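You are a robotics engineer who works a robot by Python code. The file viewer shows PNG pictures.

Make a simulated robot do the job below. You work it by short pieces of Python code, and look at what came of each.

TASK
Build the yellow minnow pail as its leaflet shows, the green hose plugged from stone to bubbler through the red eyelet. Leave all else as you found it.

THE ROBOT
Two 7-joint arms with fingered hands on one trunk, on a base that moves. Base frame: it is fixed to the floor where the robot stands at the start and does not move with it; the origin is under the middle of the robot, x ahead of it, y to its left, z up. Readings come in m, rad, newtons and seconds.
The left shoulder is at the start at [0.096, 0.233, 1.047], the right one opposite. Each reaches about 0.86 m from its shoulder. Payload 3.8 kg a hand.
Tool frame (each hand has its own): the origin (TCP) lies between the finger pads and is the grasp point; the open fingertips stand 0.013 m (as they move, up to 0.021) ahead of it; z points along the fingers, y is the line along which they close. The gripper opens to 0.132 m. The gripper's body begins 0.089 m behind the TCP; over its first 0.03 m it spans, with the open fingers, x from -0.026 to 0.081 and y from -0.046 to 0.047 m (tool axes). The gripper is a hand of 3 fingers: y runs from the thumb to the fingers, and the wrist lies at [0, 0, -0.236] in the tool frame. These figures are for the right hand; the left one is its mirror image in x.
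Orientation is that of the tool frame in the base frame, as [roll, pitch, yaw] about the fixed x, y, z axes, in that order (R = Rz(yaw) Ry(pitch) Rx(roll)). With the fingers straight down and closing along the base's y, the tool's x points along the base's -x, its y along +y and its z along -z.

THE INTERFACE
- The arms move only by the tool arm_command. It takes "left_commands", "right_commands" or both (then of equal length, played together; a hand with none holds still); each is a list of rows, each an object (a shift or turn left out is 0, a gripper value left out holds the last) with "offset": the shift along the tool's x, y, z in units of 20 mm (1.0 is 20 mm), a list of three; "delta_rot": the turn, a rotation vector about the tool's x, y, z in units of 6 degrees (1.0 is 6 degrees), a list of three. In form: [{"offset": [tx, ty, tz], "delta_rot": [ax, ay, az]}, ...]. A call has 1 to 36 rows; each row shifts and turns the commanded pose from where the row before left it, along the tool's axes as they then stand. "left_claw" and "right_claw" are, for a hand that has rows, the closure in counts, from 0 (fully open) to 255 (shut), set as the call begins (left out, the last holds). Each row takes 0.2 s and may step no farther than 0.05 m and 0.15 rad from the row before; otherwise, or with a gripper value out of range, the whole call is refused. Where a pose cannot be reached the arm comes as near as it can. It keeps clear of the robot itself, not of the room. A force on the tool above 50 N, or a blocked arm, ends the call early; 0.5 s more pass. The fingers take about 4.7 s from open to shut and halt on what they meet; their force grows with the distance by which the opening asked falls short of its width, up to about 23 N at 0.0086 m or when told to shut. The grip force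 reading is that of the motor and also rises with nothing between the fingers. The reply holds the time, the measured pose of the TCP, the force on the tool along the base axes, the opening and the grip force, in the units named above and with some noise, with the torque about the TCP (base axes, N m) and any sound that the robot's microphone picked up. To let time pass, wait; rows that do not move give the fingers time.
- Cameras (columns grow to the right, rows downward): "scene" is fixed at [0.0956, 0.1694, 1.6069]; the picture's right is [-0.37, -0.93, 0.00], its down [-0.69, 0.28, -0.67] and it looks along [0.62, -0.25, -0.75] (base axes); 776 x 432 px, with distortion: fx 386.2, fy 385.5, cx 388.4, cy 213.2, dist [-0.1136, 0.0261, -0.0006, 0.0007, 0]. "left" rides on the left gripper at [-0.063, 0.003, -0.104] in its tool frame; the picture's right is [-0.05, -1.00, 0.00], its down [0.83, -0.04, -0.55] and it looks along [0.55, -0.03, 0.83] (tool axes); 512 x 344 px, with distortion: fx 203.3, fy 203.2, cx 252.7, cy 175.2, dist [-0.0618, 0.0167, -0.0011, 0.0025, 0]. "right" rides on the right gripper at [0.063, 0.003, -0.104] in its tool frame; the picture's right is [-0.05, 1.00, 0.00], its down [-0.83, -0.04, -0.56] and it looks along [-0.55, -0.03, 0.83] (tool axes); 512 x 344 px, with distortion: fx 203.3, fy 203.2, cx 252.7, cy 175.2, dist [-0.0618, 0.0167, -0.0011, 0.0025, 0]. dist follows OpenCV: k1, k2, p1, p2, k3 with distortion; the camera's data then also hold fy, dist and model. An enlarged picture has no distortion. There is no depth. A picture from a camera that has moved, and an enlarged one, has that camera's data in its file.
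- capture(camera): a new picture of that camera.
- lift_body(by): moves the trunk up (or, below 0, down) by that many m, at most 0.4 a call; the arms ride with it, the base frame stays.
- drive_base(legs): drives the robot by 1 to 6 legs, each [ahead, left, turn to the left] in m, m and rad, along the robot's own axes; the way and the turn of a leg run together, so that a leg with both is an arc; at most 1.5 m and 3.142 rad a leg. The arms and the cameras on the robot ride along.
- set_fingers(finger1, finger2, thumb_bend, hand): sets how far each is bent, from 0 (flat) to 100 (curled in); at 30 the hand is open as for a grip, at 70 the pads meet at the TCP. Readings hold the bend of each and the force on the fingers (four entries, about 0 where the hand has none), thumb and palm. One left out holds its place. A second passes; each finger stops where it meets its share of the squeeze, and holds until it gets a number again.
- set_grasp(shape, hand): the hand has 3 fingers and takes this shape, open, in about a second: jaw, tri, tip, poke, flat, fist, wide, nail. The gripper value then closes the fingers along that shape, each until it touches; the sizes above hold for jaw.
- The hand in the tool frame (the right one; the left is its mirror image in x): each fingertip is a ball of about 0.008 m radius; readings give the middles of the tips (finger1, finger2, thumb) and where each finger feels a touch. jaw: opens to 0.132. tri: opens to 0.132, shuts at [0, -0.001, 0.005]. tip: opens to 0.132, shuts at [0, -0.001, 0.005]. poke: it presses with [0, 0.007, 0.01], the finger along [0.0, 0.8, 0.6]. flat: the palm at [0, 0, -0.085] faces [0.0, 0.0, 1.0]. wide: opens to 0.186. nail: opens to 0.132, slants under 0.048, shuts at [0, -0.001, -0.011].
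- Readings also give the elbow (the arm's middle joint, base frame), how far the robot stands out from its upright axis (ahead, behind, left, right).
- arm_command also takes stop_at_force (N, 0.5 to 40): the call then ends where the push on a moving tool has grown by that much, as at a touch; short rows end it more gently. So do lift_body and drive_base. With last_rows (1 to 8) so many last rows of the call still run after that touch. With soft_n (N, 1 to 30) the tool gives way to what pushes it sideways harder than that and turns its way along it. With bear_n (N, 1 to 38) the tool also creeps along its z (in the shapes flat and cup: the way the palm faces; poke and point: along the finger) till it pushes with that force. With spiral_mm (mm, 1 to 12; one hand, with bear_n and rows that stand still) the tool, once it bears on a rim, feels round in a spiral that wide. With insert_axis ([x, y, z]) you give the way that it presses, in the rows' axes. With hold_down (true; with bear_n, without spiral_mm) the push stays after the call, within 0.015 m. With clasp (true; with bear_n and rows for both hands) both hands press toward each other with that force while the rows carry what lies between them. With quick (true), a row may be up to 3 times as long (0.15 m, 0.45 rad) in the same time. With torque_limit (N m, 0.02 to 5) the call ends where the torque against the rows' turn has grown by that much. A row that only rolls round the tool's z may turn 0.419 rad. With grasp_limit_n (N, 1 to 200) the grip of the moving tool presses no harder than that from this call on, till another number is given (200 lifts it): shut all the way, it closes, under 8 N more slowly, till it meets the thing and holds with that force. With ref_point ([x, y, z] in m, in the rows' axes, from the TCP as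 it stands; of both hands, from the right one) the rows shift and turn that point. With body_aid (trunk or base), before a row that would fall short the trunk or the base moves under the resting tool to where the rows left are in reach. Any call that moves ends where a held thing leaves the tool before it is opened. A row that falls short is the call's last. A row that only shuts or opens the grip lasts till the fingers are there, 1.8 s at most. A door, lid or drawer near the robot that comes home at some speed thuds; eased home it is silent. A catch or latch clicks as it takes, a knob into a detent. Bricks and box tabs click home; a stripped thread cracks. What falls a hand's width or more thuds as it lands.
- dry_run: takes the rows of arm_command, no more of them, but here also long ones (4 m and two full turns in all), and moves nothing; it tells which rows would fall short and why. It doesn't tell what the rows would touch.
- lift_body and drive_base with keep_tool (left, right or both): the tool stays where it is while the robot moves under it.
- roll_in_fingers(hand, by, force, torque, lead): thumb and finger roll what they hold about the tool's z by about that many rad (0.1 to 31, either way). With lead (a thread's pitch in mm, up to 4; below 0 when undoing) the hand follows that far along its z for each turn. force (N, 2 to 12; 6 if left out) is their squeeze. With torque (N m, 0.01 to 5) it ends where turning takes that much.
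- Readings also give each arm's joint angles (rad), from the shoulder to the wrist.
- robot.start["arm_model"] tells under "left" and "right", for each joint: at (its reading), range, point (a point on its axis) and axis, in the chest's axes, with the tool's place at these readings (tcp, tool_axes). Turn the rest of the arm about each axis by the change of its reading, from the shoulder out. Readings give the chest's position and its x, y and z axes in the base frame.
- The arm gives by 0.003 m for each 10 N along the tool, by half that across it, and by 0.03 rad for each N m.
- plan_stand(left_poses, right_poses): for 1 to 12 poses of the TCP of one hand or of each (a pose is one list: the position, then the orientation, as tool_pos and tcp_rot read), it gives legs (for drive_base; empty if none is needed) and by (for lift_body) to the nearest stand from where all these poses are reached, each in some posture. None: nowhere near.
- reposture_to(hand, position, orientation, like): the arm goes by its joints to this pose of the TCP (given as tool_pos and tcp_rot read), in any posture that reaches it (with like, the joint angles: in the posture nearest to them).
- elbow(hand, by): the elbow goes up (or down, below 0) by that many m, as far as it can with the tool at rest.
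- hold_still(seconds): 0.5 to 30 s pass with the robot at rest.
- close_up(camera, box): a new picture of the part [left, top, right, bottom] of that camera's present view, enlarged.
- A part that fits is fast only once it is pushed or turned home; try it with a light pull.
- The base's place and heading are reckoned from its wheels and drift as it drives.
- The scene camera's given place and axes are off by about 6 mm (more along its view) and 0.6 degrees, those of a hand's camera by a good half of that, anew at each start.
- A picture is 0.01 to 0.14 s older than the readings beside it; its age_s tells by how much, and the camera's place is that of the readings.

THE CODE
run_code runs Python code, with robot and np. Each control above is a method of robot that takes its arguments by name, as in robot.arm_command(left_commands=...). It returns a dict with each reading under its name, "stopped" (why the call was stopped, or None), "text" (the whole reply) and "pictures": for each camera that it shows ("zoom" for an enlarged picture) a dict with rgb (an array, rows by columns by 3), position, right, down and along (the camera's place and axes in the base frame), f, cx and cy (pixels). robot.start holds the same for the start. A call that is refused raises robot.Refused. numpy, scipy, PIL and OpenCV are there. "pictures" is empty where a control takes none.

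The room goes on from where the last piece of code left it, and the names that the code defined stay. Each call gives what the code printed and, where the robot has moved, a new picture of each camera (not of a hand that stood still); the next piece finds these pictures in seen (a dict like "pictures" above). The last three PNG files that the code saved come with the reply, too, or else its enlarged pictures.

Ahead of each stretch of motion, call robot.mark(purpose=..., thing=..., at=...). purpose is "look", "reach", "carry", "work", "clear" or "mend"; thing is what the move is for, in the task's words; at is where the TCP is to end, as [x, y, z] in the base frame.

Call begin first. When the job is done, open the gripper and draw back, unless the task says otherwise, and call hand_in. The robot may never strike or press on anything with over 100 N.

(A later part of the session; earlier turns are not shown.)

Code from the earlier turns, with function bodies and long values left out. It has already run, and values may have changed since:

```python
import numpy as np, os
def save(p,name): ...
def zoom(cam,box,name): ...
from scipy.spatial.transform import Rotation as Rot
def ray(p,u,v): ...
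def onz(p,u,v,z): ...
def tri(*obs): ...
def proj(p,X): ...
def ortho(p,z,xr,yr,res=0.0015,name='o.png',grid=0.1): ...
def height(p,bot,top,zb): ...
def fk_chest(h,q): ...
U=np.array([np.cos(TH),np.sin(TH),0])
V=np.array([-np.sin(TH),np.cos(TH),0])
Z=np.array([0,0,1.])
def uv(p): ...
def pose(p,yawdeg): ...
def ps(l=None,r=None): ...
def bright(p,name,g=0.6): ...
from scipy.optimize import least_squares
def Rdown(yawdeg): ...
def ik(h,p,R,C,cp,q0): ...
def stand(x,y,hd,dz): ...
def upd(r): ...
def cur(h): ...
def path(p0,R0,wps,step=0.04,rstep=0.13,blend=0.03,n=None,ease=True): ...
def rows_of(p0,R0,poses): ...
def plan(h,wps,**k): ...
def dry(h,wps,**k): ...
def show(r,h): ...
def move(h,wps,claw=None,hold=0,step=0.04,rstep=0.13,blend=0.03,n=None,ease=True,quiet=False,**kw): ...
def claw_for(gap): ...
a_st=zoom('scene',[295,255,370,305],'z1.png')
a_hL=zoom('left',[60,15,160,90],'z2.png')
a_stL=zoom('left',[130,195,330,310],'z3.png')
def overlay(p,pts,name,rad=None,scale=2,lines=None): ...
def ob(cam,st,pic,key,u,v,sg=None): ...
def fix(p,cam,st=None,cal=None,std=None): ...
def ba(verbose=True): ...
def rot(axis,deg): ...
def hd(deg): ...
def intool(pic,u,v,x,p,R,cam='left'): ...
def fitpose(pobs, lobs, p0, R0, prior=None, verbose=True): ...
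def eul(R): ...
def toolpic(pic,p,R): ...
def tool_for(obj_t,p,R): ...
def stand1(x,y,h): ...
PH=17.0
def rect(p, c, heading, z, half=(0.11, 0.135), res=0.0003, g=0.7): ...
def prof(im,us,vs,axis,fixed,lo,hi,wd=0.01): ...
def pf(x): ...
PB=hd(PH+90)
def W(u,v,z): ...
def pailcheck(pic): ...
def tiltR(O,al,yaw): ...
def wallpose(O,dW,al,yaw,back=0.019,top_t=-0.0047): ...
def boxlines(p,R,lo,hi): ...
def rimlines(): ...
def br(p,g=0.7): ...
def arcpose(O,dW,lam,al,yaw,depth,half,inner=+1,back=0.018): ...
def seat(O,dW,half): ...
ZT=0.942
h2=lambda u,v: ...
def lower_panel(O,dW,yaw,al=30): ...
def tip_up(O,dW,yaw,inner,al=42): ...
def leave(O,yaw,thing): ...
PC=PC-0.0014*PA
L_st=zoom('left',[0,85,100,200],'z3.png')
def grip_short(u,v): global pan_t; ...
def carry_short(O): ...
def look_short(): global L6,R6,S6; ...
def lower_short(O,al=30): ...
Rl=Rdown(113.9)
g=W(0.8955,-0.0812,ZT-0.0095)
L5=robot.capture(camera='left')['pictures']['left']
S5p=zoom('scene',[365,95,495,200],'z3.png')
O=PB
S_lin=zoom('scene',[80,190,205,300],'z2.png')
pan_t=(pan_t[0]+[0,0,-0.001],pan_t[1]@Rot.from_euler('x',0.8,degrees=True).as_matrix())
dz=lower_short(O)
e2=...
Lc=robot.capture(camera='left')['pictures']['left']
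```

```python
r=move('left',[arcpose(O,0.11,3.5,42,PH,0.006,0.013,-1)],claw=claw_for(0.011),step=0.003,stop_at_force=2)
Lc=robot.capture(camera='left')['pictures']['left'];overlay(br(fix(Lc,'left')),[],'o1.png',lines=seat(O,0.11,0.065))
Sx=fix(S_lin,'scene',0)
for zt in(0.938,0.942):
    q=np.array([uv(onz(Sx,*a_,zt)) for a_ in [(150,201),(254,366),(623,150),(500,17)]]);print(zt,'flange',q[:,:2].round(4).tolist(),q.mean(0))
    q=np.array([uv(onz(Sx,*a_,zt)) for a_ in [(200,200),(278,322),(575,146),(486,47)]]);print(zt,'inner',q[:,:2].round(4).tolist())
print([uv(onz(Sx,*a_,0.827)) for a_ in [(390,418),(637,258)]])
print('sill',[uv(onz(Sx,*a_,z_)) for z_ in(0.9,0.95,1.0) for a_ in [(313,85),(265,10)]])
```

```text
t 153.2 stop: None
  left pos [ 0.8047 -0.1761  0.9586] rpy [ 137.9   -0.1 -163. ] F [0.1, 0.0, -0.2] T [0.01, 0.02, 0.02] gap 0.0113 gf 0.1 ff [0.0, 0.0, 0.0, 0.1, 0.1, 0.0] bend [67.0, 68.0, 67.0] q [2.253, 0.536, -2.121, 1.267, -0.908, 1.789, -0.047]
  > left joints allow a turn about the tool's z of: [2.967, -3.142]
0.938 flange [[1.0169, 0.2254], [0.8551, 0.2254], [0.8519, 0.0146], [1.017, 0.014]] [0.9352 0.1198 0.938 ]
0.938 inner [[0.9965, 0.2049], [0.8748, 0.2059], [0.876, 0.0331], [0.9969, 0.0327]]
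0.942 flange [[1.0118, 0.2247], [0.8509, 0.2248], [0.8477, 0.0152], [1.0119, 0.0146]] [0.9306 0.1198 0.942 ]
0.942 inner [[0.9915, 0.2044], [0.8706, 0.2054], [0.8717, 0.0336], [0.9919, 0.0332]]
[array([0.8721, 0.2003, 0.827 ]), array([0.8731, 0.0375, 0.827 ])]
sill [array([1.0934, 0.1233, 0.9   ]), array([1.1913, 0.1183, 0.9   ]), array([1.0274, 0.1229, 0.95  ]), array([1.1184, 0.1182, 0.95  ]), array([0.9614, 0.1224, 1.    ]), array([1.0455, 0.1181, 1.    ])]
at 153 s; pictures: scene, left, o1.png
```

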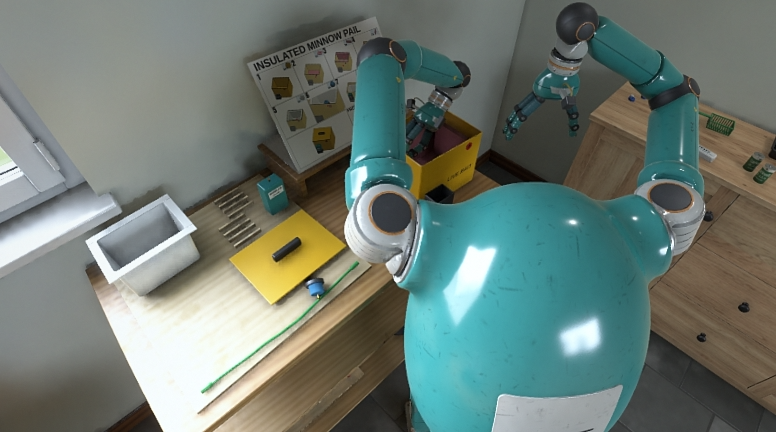

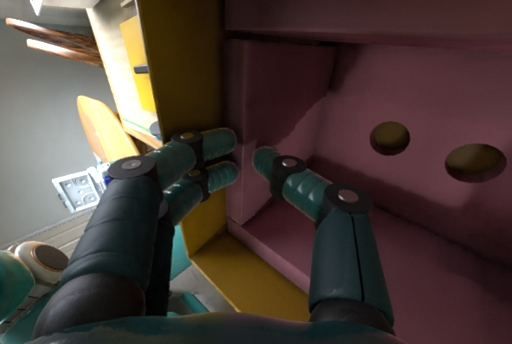

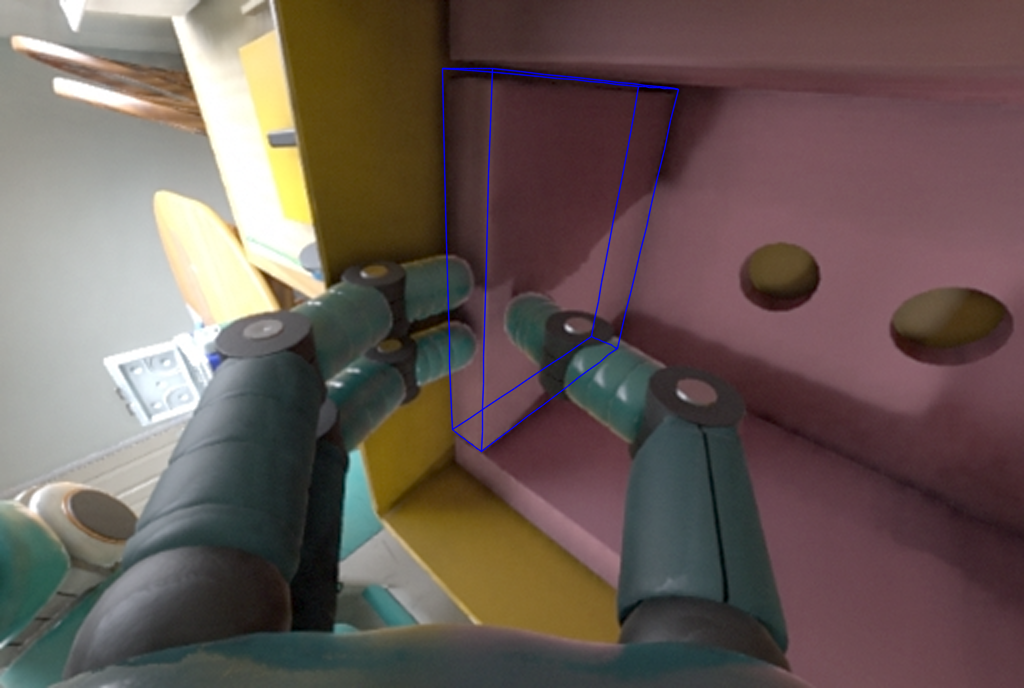

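```python
leave(O,PH,'second short pink wall panel')
Rl=Rdown(114.2);g=W(0.9312,0.1195,0.880)
wps=[(W(0.67,-0.40,1.05),tiltR(O,12,55)),(W(0.78,-0.15,1.04),Rdown(92)),(g+0.125*Z-0.02*U-0.03*V,Rl),(g+0.095*Z,Rl)]
d=dry('left',wps+[(g,Rl)])
robot.mark(purpose='reach',thing='white liner',at=[float(x) for x in g])
if 'every row' in d['text']:
    r=move('left',wps,claw=claw_for(0.004),blend=0.04)
L5=robot.capture(camera='left')['pictures']['left']
overlay(br(fix(L5,'left'),1.3),[],'o2.png',lines=boxlines(W(0.9312,0.1195,0.942),rot(Z,24.2),[-0.0605,-0.0855,0],[0.0605,0.0855,0])[:1]+boxlines(W(0.9312,0.1195,0.942),rot(Z,24.2),[-0.0805,-0.105,0],[0.0805,0.105,0])[:1])
S5p=zoom('scene',[365,95,495,200],'z3.png');bright(S5p,'z3.png',0.7);pailcheck(S5p)
```

```text
every row is in reach
left fingertips at the last pose, as now bent (base frame): [[0.784, 0.497, 0.873], [0.794, 0.475, 0.873], [0.814, 0.498, 0.874]]
t 159.6 stop: None
  left pos [0.7988 0.4913 0.9746] rpy [179.9  -0.2 -65.9] F [0.1, 0.3, -0.3] T [0.01, -0.01, 0.0] gap 0.0045 gf 0.0 ff [0.0, 0.1, 0.1, 0.0, 0.1, 0.1] bend [69.0, 69.0, 69.0] q [2.189, 2.115, -2.142, 0.929, -1.267, 1.52, -0.045]
  > left joints allow a turn about the tool's z of: [2.967, -2.967]
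front inner [-85.0, -85.0, -84.7] left inner [[(114.6, 2), (113.4, 18), (112.2, 6), (110.1, 40), (109.2, 11)], [(113.1, 35), (111.6, 27), (109.8, 49), (108.9, 18)]]
at 160 s; pictures: scene, left, o2.png, z3.png
```

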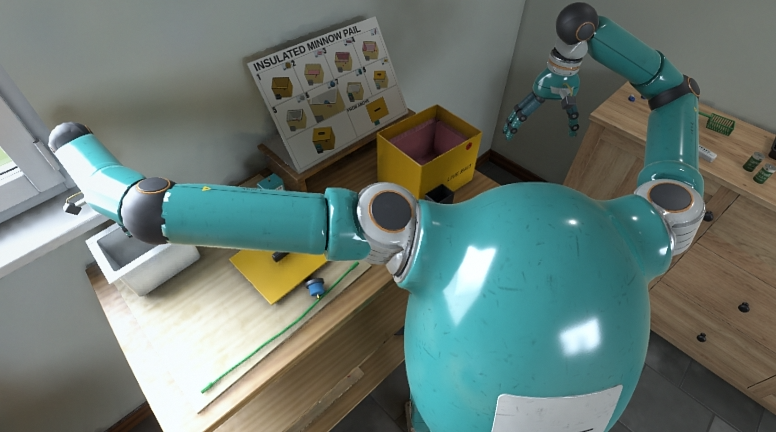

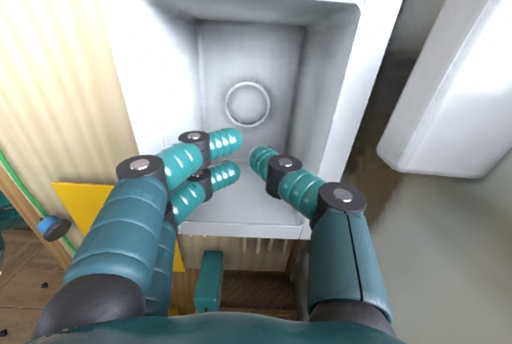

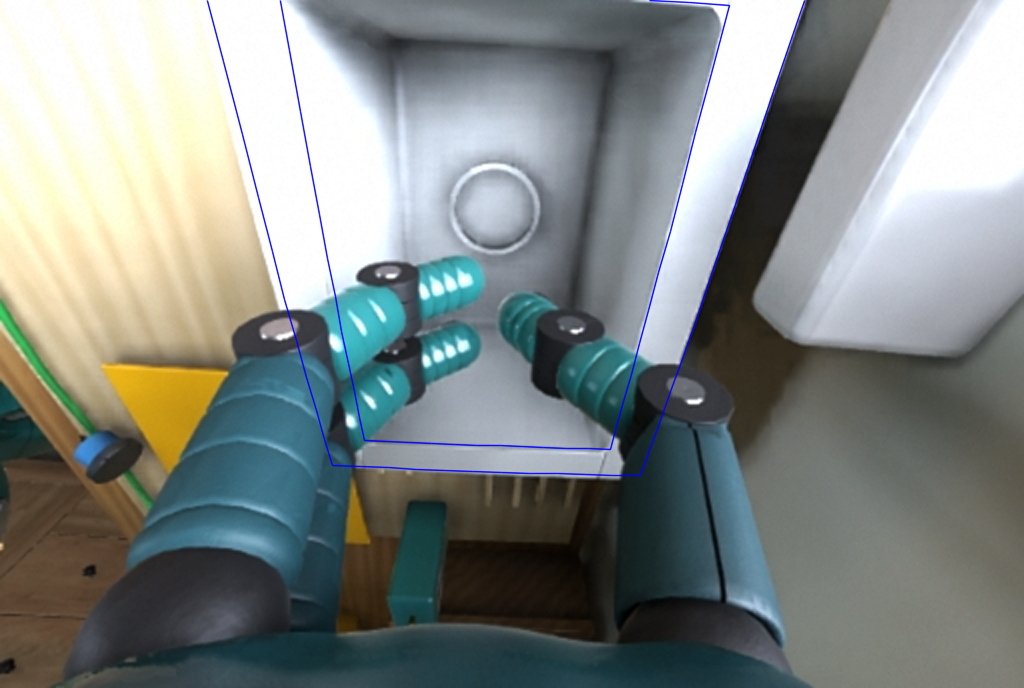

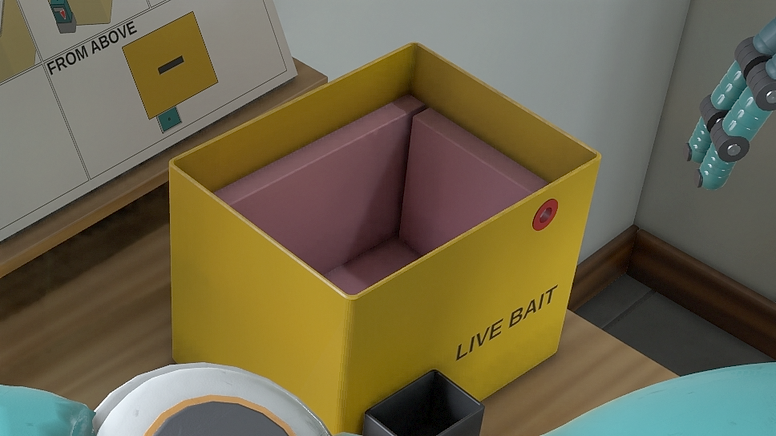

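```python
Lx=fix(L5,'left');L_ring=Lx
print([uv(onz(Lx,*h2(*q),0.834)) for q in[(450,208),(541,208),(495,163),(495,254),(455,208),(536,208)]])
g=W(0.9305,0.118,0.880)
r=move('left',[(g,Rl)],step=0.02,stop_at_force=3)
r=move('left',[],claw=claw_for(0.05),hold=6);print(r['left_fingertips'])
```

```text
[array([0.9025, 0.1188, 0.834 ]), array([0.9567, 0.1213, 0.834 ]), array([0.9284, 0.145 , 0.834 ]), array([0.9304, 0.0914, 0.834 ]), array([0.9055, 0.1189, 0.834 ]), array([0.9537, 0.1212, 0.834 ])]
t 163.9 stop: None
  left pos [0.8022 0.49   0.8794] rpy [-180.     0.1  -65.8] F [0.0, 0.4, 0.7] T [-0.03, 0.02, 0.0] gap 0.0045 gf 0.1 ff [0.1, 0.0, 0.0, 0.0, 0.0, 0.0] bend [69.0, 69.0, 69.0] q [1.995, 1.977, -2.503, 0.955, -0.819, 1.145, -0.145]
  > left joints allow a turn about the tool's z of: [2.793, -3.142]
t 170.3 stop: None
  left pos [0.8027 0.49   0.8796] rpy [-179.3   -0.1  -65.8] F [0.7, 0.7, 2.5] T [0.09, -0.25, -0.06] gap 0.0336 gf 0.0 ff [49.7, 48.6, 0.1, 0.0, 97.0, 0.1] bend [57.0, 57.0, 62.0] q [1.998, 1.986, -2.494, 0.963, -0.831, 1.138, -0.14]
  > left_touch: [[-0.0121, 0.0604, -0.0444], [0.0112, 0.0607, -0.0445], [-0.0004, -0.0591, -0.0428]]
  > left joints allow a turn about the tool's z of: [2.793, -3.142]
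[[-0.0122, 0.0288, 0.0052], [0.0116, 0.0282, 0.0045], [-0.0005, -0.0205, 0.0044]]
at 170 s; pictures: scene, left
```

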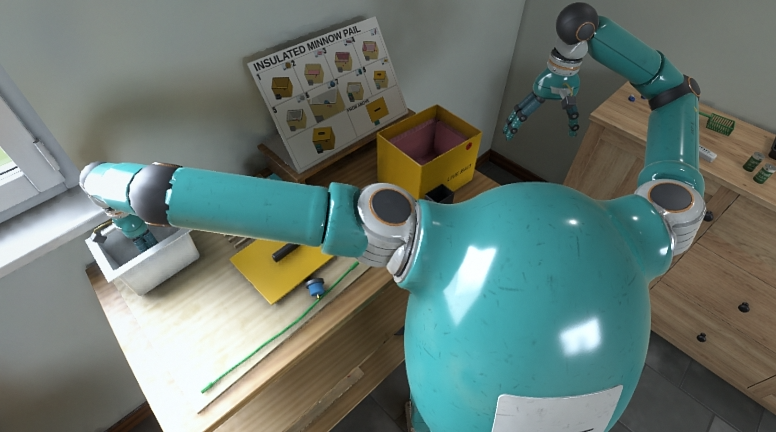

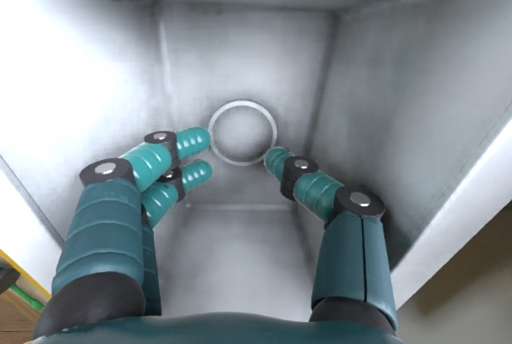

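```python
robot.mark(purpose='mend',thing='white liner',at=[float(x) for x in g])
r=move('left',[],claw=claw_for(0.027),hold=1);print(r['left_fingertips']);print(r['text'])
```

```text
t 171.6 stop: None
  left pos [0.8028 0.4894 0.8794] rpy [-180.    -0.2  -65.8] F [-1.0, -0.5, -0.8] T [0.02, -0.04, 0.02] gap 0.0279 gf 0.0 ff [0.1, 0.0, 0.0, 0.0, 0.3, 0.1] bend [62.0, 62.0, 62.0] q [1.995, 1.979, -2.503, 0.956, -0.819, 1.145, -0.145]
  > left_touch: [-, -, [-0.0002, -0.0614, -0.043]]
  > left joints allow a turn about the tool's z of: [2.793, -3.142]
[[-0.0111, 0.0225, 0.0043], [0.0117, 0.0207, 0.0048], [-0.0006, -0.0219, 0.0034]]
time: 171.6
left_tool_pos: [0.8028, 0.4894, 0.8794]
left_tcp_rot: [-3.141, -0.003, -1.149]
left_wrist_force: [-1.0, -0.5, -0.8]
left_mean force: [-0.15, 0.01, 0.94]
left_wrist_torque: [0.02, -0.04, 0.02]
left_finger_gap: 0.0279
left_finger_force: 0.0
left_shape: tip
left_bend: [62.0, 62.0, 62.0]
left_finger forces: [0.1, 0.0, 0.0, 0.0, 0.3, 0.1]
left_fingertips: [[-0.0111, 0.0225, 0.0043], [0.0117, 0.0207, 0.0048], [-0.0006, -0.0219, 0.0034]]
left_touch: [-, -, [-0.0002, -0.0614, -0.043]]
left_joint angles: [1.995, 1.979, -2.503, 0.956, -0.819, 1.145, -0.145]
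left_elbow: [0.5765, 0.3233, 1.2203]
right_tool_pos: [0.6018, -0.4036, 1.1126]
right_tcp_rot: [3.14, -0.001, 2.789]
right_wrist_force: [0.3, 0.3, -0.2]
right_mean force: [-0.14, -0.13, -0.25]
right_wrist_torque: [-0.01, -0.03, 0.01]
right_finger_gap: 0.1319
right_finger_force: 0.1
right_shape: jaw
right_bend: [30.0, 30.0, 30.0]
right_finger forces: [0.1, 0.1, 0.0, 0.1, 0.0, 0.1]
right_fingertips: [[0.0123, 0.074, 0.0052], [-0.0123, 0.0739, 0.0052], [-0.0003, -0.075, 0.0038]]
right_joint angles: [1.845, 0.977, -0.714, 2.068, 2.012, -2.012, 0.068]
right_elbow: [0.5014, -0.6494, 1.2099]
left joints allow a turn about the tool's z of: [2.793, -3.142]
trunk travel left (down, up): [-0.436, 0.046]
robot x, y, heading: [0.3127, -0.1689, -0.351]
stands out: [0.423, 0.28, 0.853, 0.46]
chest position: [0.3296, -0.1744, 1.1403]
chest axes: [[0.8923, -0.3278, -0.3104], [0.3448, 0.9387, 0.0], [0.2914, -0.107, 0.9506]]
at 172 s; pictures: scene, left
```

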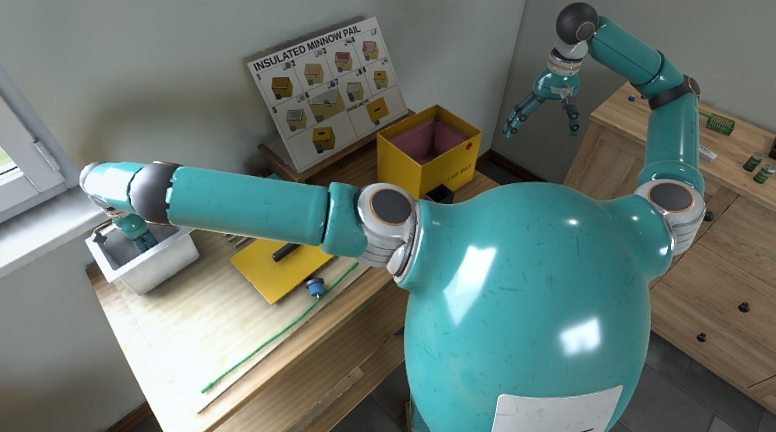

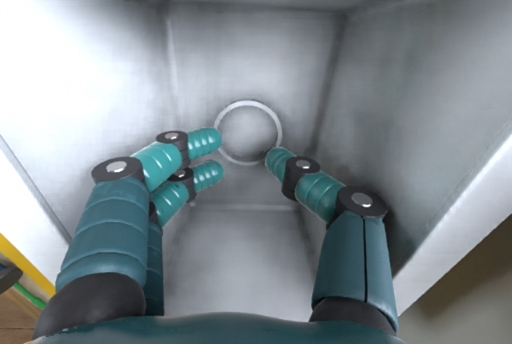

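```python
robot.mark(purpose='reach',thing='white liner',at=[float(x) for x in g])
r=upd(robot.set_fingers(finger1=60,finger2=60,hand='left'));show(r,'left');print(r['left_fingertips'])
if max(r['left_finger forces'])<30:
    r=upd(robot.hold_still(seconds=0.5));print(r['left_finger forces'],r['left_fingertips'])
```

```text
t 172.4 stop: None
  left pos [0.803  0.4893 0.8794] rpy [-180.    -0.2  -65.8] F [-0.6, -0.1, 0.0] T [0.01, 0.02, 0.0] gap 0.0333 gf 0.5 ff [0.0, 0.1, 0.1, 0.1, 0.4, 0.0] bend [60.0, 60.0, 62.0] q [1.995, 1.979, -2.503, 0.956, -0.819, 1.145, -0.145]
  > left_touch: [-, -, [-0.0002, -0.0611, -0.0434]]
[[-0.0118, 0.0241, 0.0054], [0.0113, 0.0245, 0.0049], [-0.0006, -0.0219, 0.0034]]
[0.0, 0.1, 0.0, 0.0, 0.3, 0.0] [[-0.0121, 0.0251, 0.005], [0.0113, 0.0245, 0.0049], [-0.0006, -0.0219, 0.0034]]
at 173 s; pictures: scene, left
```

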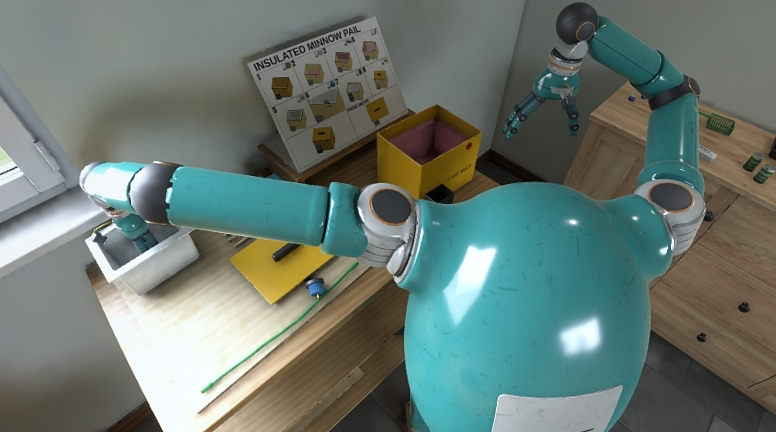

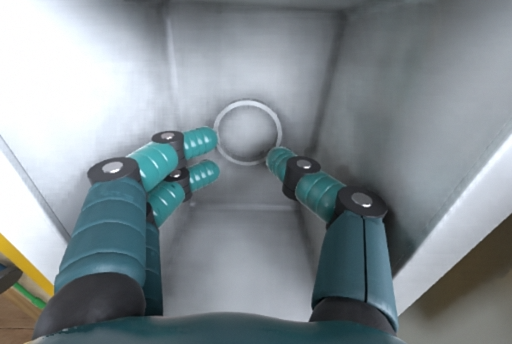

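```python
r=upd(robot.set_fingers(finger1=57.5,finger2=57.5,hand='left'));show(r,'left');print(r['left_fingertips'])
if max(r['left_finger forces'])<30:
    r=upd(robot.hold_still(seconds=0.5));print(r['left_finger forces'],r['left_fingertips'])
```

```text
t 174.0 stop: None
  left pos [0.8019 0.4902 0.8799] rpy [-179.6   -0.1  -65.8] F [0.6, 0.8, 1.8] T [0.11, -0.2, 0.01] gap 0.035 gf 10.3 ff [5.2, 6.1, 0.1, 0.0, 10.4, 0.0] bend [57.0, 58.0, 63.0] q [1.997, 1.983, -2.498, 0.96, -0.826, 1.14, -0.141]
  > left_touch: [[-0.0126, 0.0612, -0.0436], [0.0113, 0.0603, -0.0434], [-0.0008, -0.059, -0.0414]]
[[-0.0118, 0.0289, 0.0058], [0.0122, 0.0282, 0.0049], [-0.0007, -0.0201, 0.0035]]
[5.4, 6.1, 0.0, 0.1, 10.7, 0.0] [[-0.0118, 0.0289, 0.0058], [0.0121, 0.028, 0.0031], [-0.0007, -0.0201, 0.0035]]
at 175 s; pictures: scene
```

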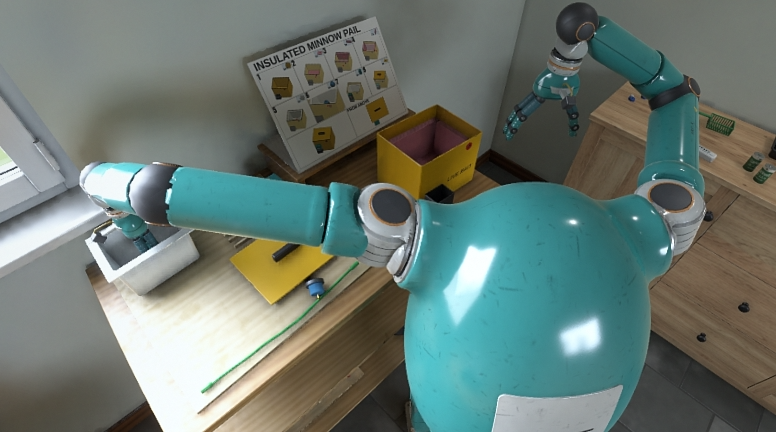

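```python
Lg=robot.capture(camera='left')['pictures']['left'];pg,Rg=cur('left')
robot.mark(purpose='carry',thing='white liner',at=[float(PC[0]),float(PC[1]),0.896])
r=move('left',[(pg+0.02*Z-0.004*U,Rg)],step=0.008,hold=2);print(r.get('left_mean force'))
save(Lg,'z1.png')
```

```text
t 175.8 stop: None
  left pos [0.7973 0.4877 0.8984] rpy [180.   -0.1 -65.9] F [-0.6, 0.3, -1.8] T [0.02, 0.0, -0.02] gap 0.035 gf 10.1 ff [4.5, 5.6, 0.1, 0.0, 10.0, 0.1] bend [57.0, 58.0, 63.0] q [1.892, 2.035, -2.286, 1.0, -0.929, 1.208, -0.096]
  > left_touch: [[-0.0112, 0.0614, -0.0441], [0.0116, 0.0613, -0.044], [0.0008, -0.0594, -0.042]]
  > left joints allow a turn about the tool's z of: [2.967, -2.967]
[-0.4, -0.11, -1.62]
at 176 s; pictures: scene, left, z1.png
```

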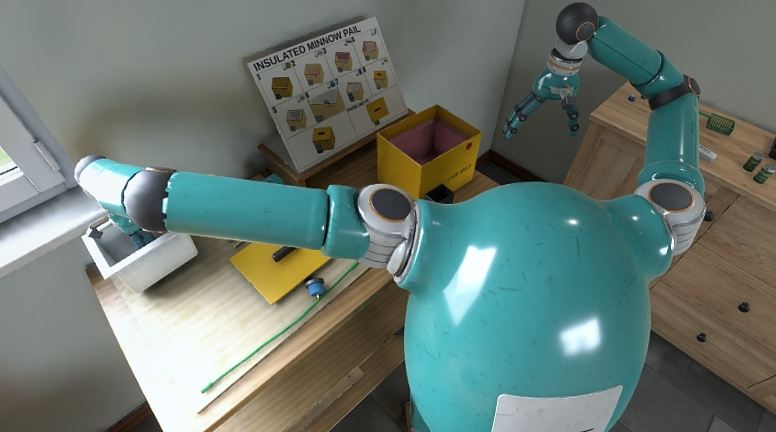

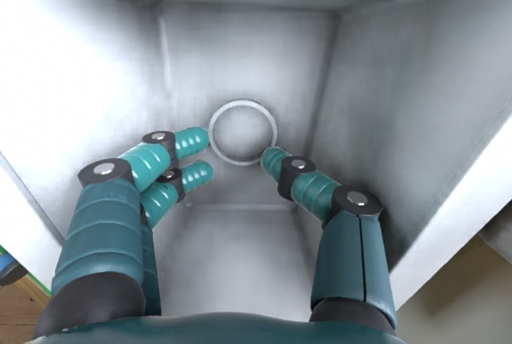

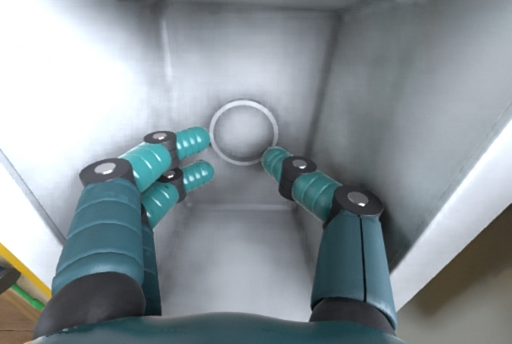

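```python
lin_t=(Rg.T@(W(0.9297,0.1182,0.942)-pg),np.eye(3));print(lin_t[0])
lin_t=(np.array([lin_t[0][0],0.001,-0.062]),np.eye(3))
hov,Rt=tool_for(lin_t,PC+(0.115+0.010)*Z,Rdown(PH+90))
wps=[(W(0.87,0.09,0.945),Rg),(W(0.76,-0.1,1.03),Rdown(112)),(W(0.68,-0.33,1.075),Rdown(109)),(hov+0.008*Z,Rt),(hov,Rt)]
d=dry('left',wps+[(hov-0.165*Z,Rt)])
if 'every row' in d['text']:
    r=move('left',wps,step=0.03,blend=0.03)
p,R=cur('left')
def linlines(p,R):
    o=p+R@lin_t[0];Q=R@lin_t[1]
    return boxlines(o,Q,[-0.105,-0.0805,0],[0.105,0.0805,0])[:1]+boxlines(o,Q,[-0.0875,-0.0625,0],[0.0875,0.0625,0.115])
S6=zoom('scene',[368,55,492,180],'z1.png');R6=zoom('right',[295,100,512,300],'z2.png');L6=robot.capture(camera='left')['pictures']['left']
overlay(br(fix(S6,'scene',0)),[],'z1.png',lines=linlines(p,R),scale=2);overlay(br(fix(R6,'right')),[],'z2.png',lines=linlines(p,R))
```

```text
[ 0.0003  0.0022 -0.0621]
every row is in reach
left fingertips at the last pose, as now bent (base frame): [[0.8, -0.253, 0.884], [0.809, -0.276, 0.885], [0.851, -0.25, 0.885]]
t 182.0 stop: None
  left pos [ 0.8336 -0.2562  1.0536] rpy [179.9   0.2 -72.5] F [-0.1, -0.4, -1.3] T [-0.05, -0.02, 0.01] gap 0.0353 gf 8.9 ff [3.8, 5.0, 0.1, 0.1, 9.0, 0.0] bend [57.0, 58.0, 63.0] q [2.054, 0.89, -1.318, 1.496, -1.292, 1.686, 1.733]
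  > left_touch: [[-0.0118, 0.0604, -0.0444], [0.0106, 0.0611, -0.0445], [0.0004, -0.0592, -0.0412]]
  > left joints allow a turn about the tool's z of: [4.712, -1.222]
at 182 s; pictures: scene, left, z1.png, z2.png
```

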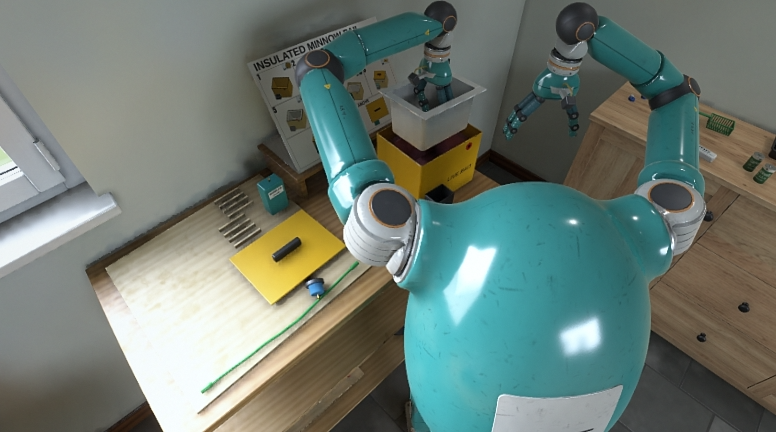

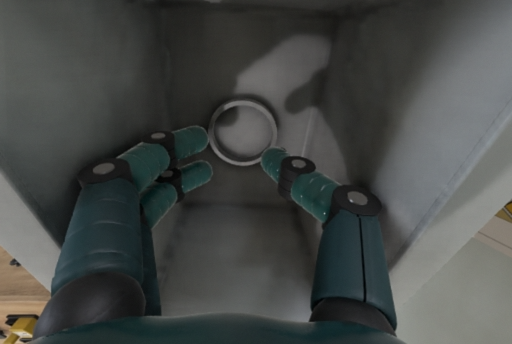

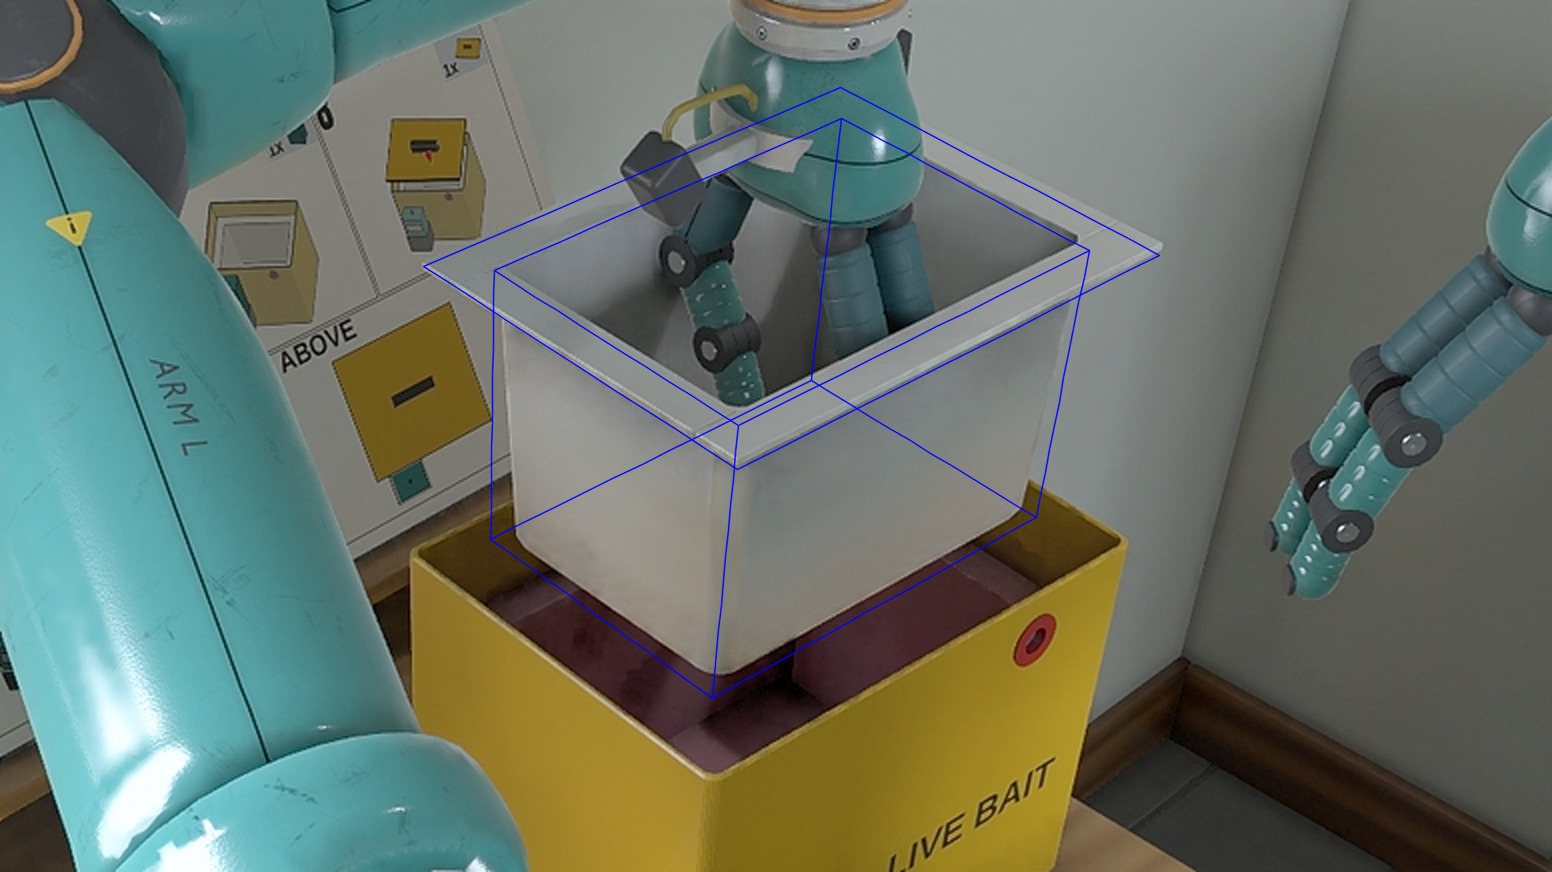

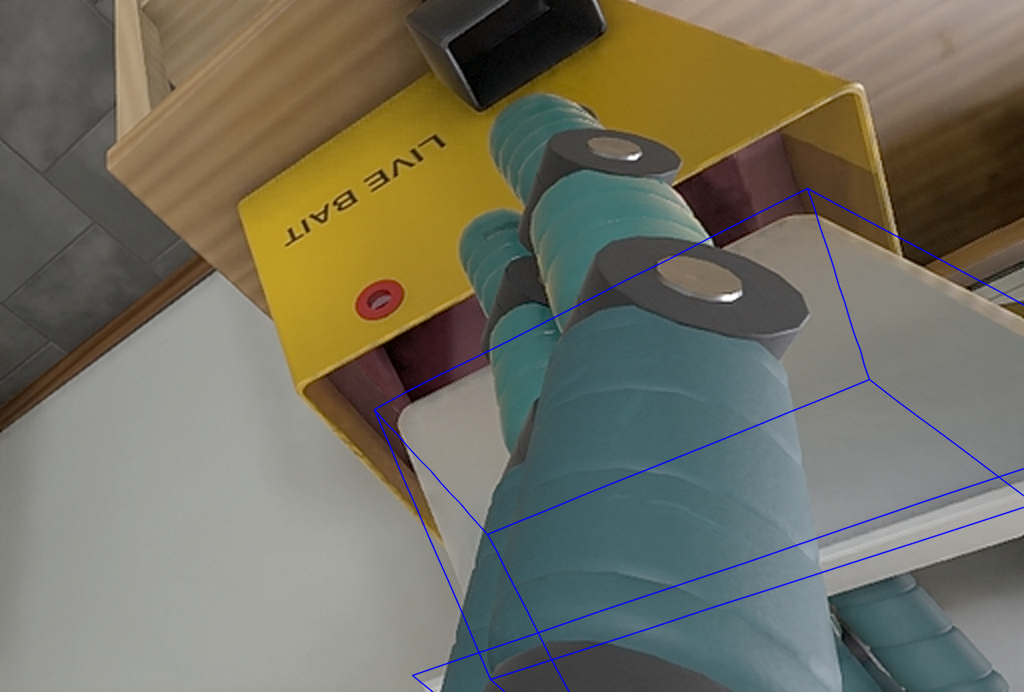

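```python
print(pf(p))
lin_t=(np.array([0.0008,0.001,-0.0645]),np.eye(3))
pw,Rt=tool_for(lin_t,np.r_[PC[:2],0.957],Rdown(PH+90.3))
r=move('left',[(pw+0.14*Z,Rt),(pw-0.006*Z,Rt)],step=0.01,blend=0.004,stop_at_force=3.0)
p,R=cur('left');print(pf(p)-pf(pw))
S7=zoom('scene',[368,85,492,200],'z1.png');bright(S7,'z1.png',0.7);pailcheck(S7)
R6=zoom('right',[295,100,512,280],'z2.png')
```

```text
[ 0.0057 -0.0008  0.0594]
t 189.4 stop: stopped in row 18 (left hand): the force on the tool changed by as much as was asked; the commanded pose now lies on the row's line, as far along as the tool got
  left pos [ 0.8286 -0.2575  0.8933] rpy [179.9   0.1 -73. ] F [0.3, 0.1, -1.9] T [0.0, -0.02, 0.02] gap 0.0353 gf 10.0 ff [4.4, 5.6, 0.0, 0.1, 10.0, 0.0] bend [57.0, 58.0, 63.0] q [1.822, 0.848, -1.436, 1.607, -1.491, 1.421, 1.791]
  > left_touch: [[-0.0116, 0.0597, -0.0439], [0.0123, 0.0611, -0.044], [0.0002, -0.0595, -0.0422]]
  > left joints allow a turn about the tool's z of: [4.712, -1.222]
  > stopped in row 18 (left hand): the force on the tool changed by as much as was asked; the commanded pose now lies on the row's line, as far along as the tool got
[-0.0004 -0.0014  0.0008]
front inner [-85.0, -84.7, -84.7] left inner [[(114.6, 2), (113.4, 19), (111.9, 15), (110.1, 36), (108.9, 11)], [(113.1, 20), (111.6, 18), (109.8, 16), (108.9, 7), (101.1, 5), (100.2, 3)]]
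at 189 s; pictures: scene, left, z1.png, z2.png
```

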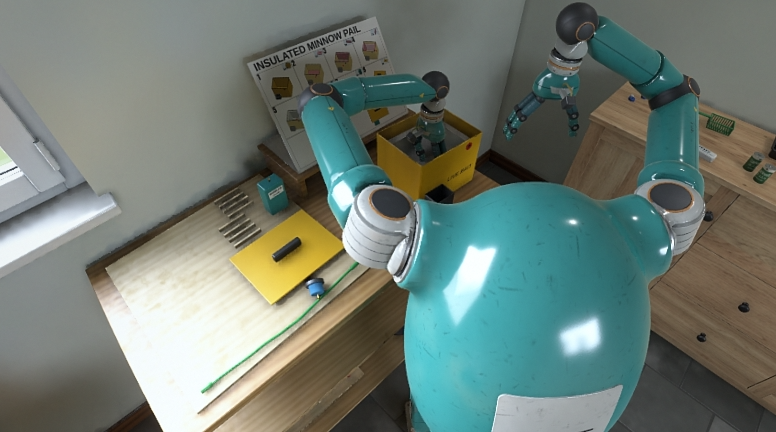

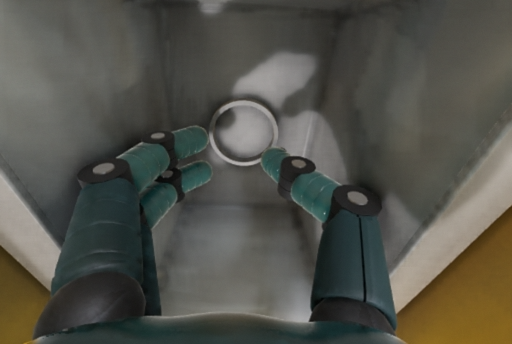

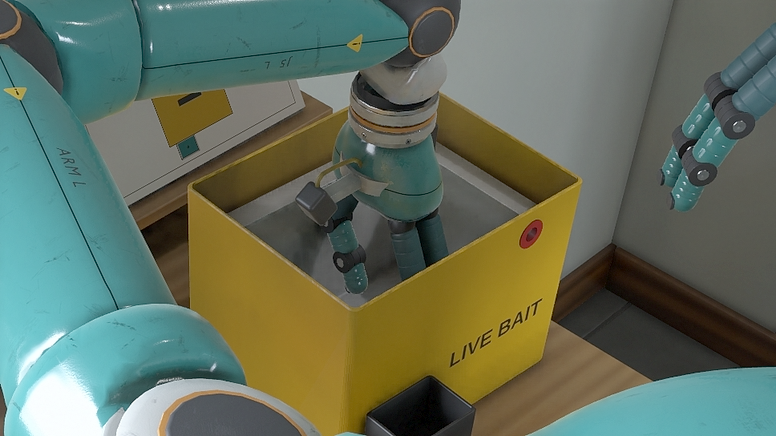

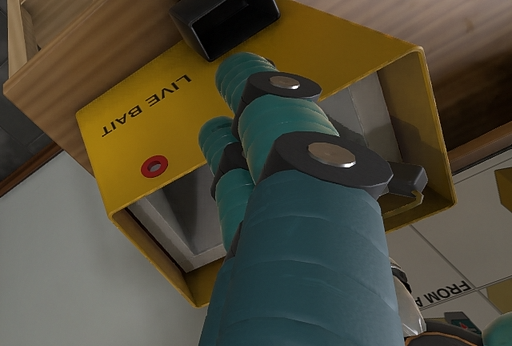

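```python
p,R=cur('left');Lx=fix(robot.capture(camera='left')['pictures']['left'],'left')
# ring centre, in the liner, from two views
o1,d1=ray(L_ring,*h2(495.3,208.3));o2,d2=ray(Lx,243,132.5)
for zr in(0.846,0.85,0.854):print(zr,pf(onz(Lx,243,132.5,zr)),np.linalg.norm(onz(Lx,208,132.5,zr)-onz(Lx,278.5,132.5,zr)))
L_ring2=Lx
robot.mark(purpose='clear',thing='white liner',at=[float(p[0]),float(p[1]),1.05])
r=move('left',[],claw=claw_for(0.012),hold=1)
r=move('left',[(np.r_[p[:2],1.05],R)],step=0.03)
L8=zoom('left',[130,0,380,200],'z3.png');bright(L8,'z3.png',0.7)
save(L_st,'z1.png');save(a_st,'z2.png')
```

```text
0.846 [-0.0038  0.     -0.1482] 0.05717097203852558
0.85 [-0.0037  0.0016 -0.1442] 0.05570322603433822
0.854 [-0.0035  0.0032 -0.1402] 0.05423548003015087
t 190.5 stop: None
  left pos [ 0.8289 -0.2565  0.8938] rpy [179.9   0.1 -73. ] F [-0.2, -1.0, 0.4] T [-0.02, -0.01, 0.04] gap 0.0138 gf 4.4 ff [0.0, 0.0, 0.0, 0.0, 0.0, 0.0] bend [66.0, 66.0, 67.0] q [1.824, 0.848, -1.436, 1.607, -1.491, 1.421, 1.791]
  > left joints allow a turn about the tool's z of: [4.712, -1.222]
t 192.4 stop: None
  left pos [ 0.8257 -0.257   1.0489] rpy [179.8   0.1 -73. ] F [0.0, 0.2, -0.3] T [0.0, -0.02, 0.01] gap 0.0133 gf 0.1 ff [0.0, 0.0, 0.1, 0.0, 0.1, 0.0] bend [66.0, 66.0, 66.0] q [2.047, 0.894, -1.307, 1.522, -1.297, 1.682, 1.747]
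  > left joints allow a turn about the tool's z of: [4.712, -1.222]
at 192 s; pictures: scene, left, z3.png, z1.png, z2.png
```

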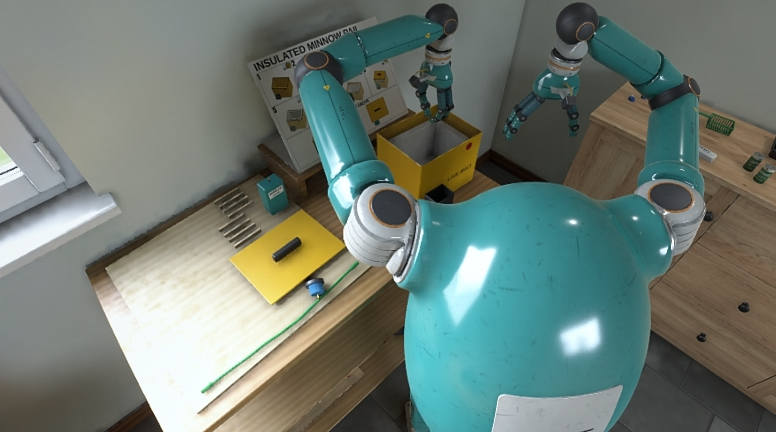

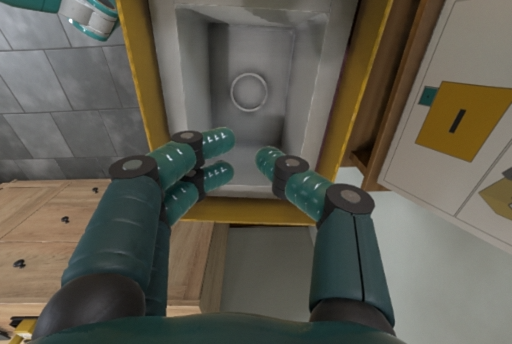

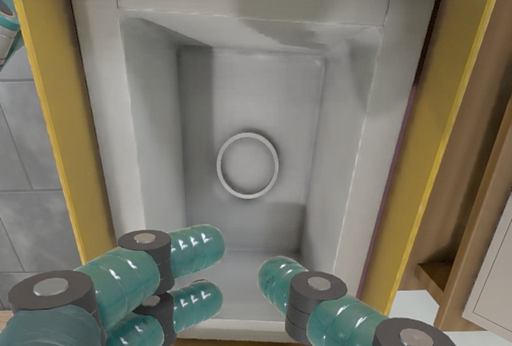

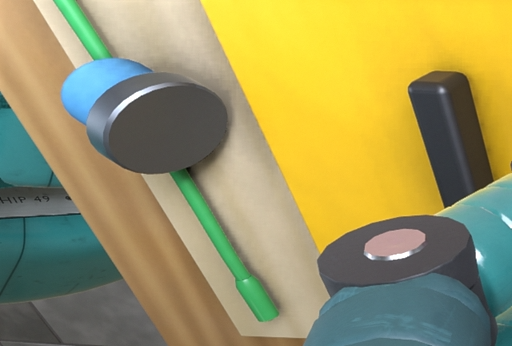

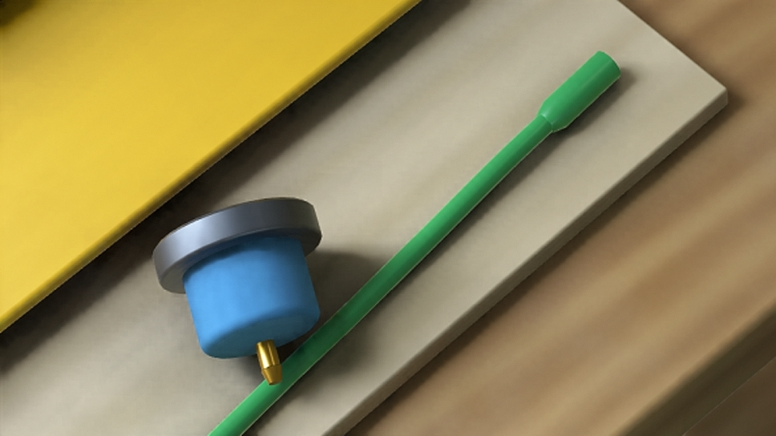

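```python
x,e_=tri((L_ring2,243,132.5),(fix(L8,'left'),247.5,165.5));print('ring',pf(x),x,e_);RING=x
def frame(ax):
    ax=ax/np.linalg.norm(ax);a1=np.cross(Z,ax) if abs(ax[2])<0.95 else np.cross([1,0,0],ax);a1/=np.linalg.norm(a1);return a1,np.cross(ax,a1),ax
def circ(c,ax,r_,n=72):
    a1,a2,_=frame(ax);th=np.linspace(0,2*np.pi,n+1);return c+r_*(np.cos(th)[:,None]*a1+np.sin(th)[:,None]*a2)
def raycirc(o,d,c,ax,r_):
    q=circ(c,ax,r_,720)-o;return np.linalg.norm(np.cross(q,d),axis=1).min()
Sx=fix(a_st,'scene',0);La=fix(L_st,'left');Lb=fix(a_stL,'left',0)
co=[(La,'b0',q) for q in[(108,140),(125,105),(165,84),(205,88),(227,115),(215,150),(160,173),(120,163)]]+[(Sx,'b1',q) for q in[(160,280),(200,252),(260,229),(310,230),(321,243)]]+[(Sx,'b0',q) for q in[(160,238),(230,204),(290,197)]]+[(Sx,'c',q) for q in[(203,348),(225,358),(285,342),(318,312)]]+[(Lb,'b0',q) for q in[(138,153),(97,211)]]+[(Lb,'b1',q) for q in[(129,146),(88,205)]]+[(Lb,'c',q) for q in[(68,178),(97,139)]]
co=[(ray(p_,*q),k) for p_,k,q in co]
pts_=[(ray(Sx,274,379),2),(ray(Sx,266,346),1),(ray(Lb,68,150),2)]
def stone_un(x): return x[:3],np.array([np.cos(x[3])*np.cos(x[4]),np.sin(x[3])*np.cos(x[4]),np.sin(x[4])]),x[5:]
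def f(x):
    c,ax,(Rb,hb,Rc,hc,hn)=stone_un(x);out=[]
    for (o,d),k in co:
        s_,r_={'b0':(0,Rb-0.0005),'b1':(hb,Rb),'c':(hc-0.001,Rc)}[k];out.append(raycirc(o,d,c+s_*ax,ax,r_))
    for (o,d),k in pts_: out+=list(np.cross(c+(hc if k==1 else hn)*ax-o,d))
    return np.array(out)
rr=least_squares(f,np.r_[0.595,0.152,0.847,np.radians(190),-0.2,0.022,0.008,0.016,0.032,0.044],x_scale=[.001]*3+[.03]*2+[.001]*5,diff_step=1e-4)
SC,SA,SD=stone_un(rr.x);print(SC,np.degrees(rr.x[3:5]),SD,(rr.fun*1000).round(1))
def stonelines(c,ax): return [circ(c,ax,SD[0],24),circ(c+SD[1]*ax,ax,SD[0],24),circ(c+SD[3]*ax,ax,SD[2],24),circ(c+SD[4]*ax,ax,0.002,12)]
Sn=zoom('scene',[295,255,370,305],'z1.png')
overlay(fix(Sn,'scene',0),[],'z1.png',lines=stonelines(SC,SA),scale=1);overlay(Lb,[],'z2.png',lines=stonelines(SC,SA))
for z_ in (0.8305,0.833):
  q=[onz(Sx,*a_,z_) for a_ in[(600,51),(621,76),(541,108),(563,130),(537,117),(552,133),(411,238),(424,251)]]
  print('sleeve dia',np.linalg.norm(q[0]-q[1]),np.linalg.norm(q[2]-q[3]),'cyl len',np.linalg.norm(q[0]+q[1]-q[2]-q[3])/2,'tot',np.linalg.norm(q[0]+q[1]-q[4]-q[5])/2,'mouth',(q[0]+q[1])/2,'rear',(q[4]+q[5])/2)
print(tri((Sx,610,63),(La,270,317)),tri((Sx,544,125),(La,244,277)))
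print('hose L',onz(fix(a_hL,'left',0),206,79,0.831),onz(fix(a_hL,'left',0),247,220,0.831),np.linalg.norm(onz(fix(a_hL,'left',0),178,76,0.831)-onz(fix(a_hL,'left',0),234,82,0.831)))
```

```text
ring [-0.0024  0.0019 -0.1431] [ 0.825  -0.256   0.8512] [0.0012, 0.0012]
[0.5912 0.1423 0.851 ] [176.5378 -16.2948] [0.0222 0.0088 0.016  0.0312 0.0416] [ 0.3  0.5  0.2  0.9  0.9  0.6  0.7  0.4  0.2  0.4  0.6  0.6  0.9  0.4  0.4  0.2  0.5  0.4  1.   0.7  1.3  0.6  0.7  0.1  0.5  0.3  0.1  0.3  0.   0.1  1.6
 -0.   0.4 -0.3  0.4]
sleeve dia 0.010707788263709833 0.009898042211955617 cyl len 0.024415998382501383 tot 0.02722787293395637 mouth [0.6173 0.0285 0.8305] rear [0.6047 0.0526 0.8305]
sleeve dia 0.01067337264124223 0.009866229173114718 cyl len 0.024337523560081887 tot 0.027140360539014363 mouth [0.6156 0.0289 0.833 ] rear [0.6031 0.053  0.833 ]
(array([0.6166, 0.0283, 0.8331]), [0.0009, 0.0009]) (array([0.604 , 0.0522, 0.8331]), [0.0012, 0.0012])
hose L [0.4386 0.4229 0.831 ] [0.4486 0.3986 0.831 ] 0.01155656345524676
at 192 s; pictures: z1.png, z2.png
```

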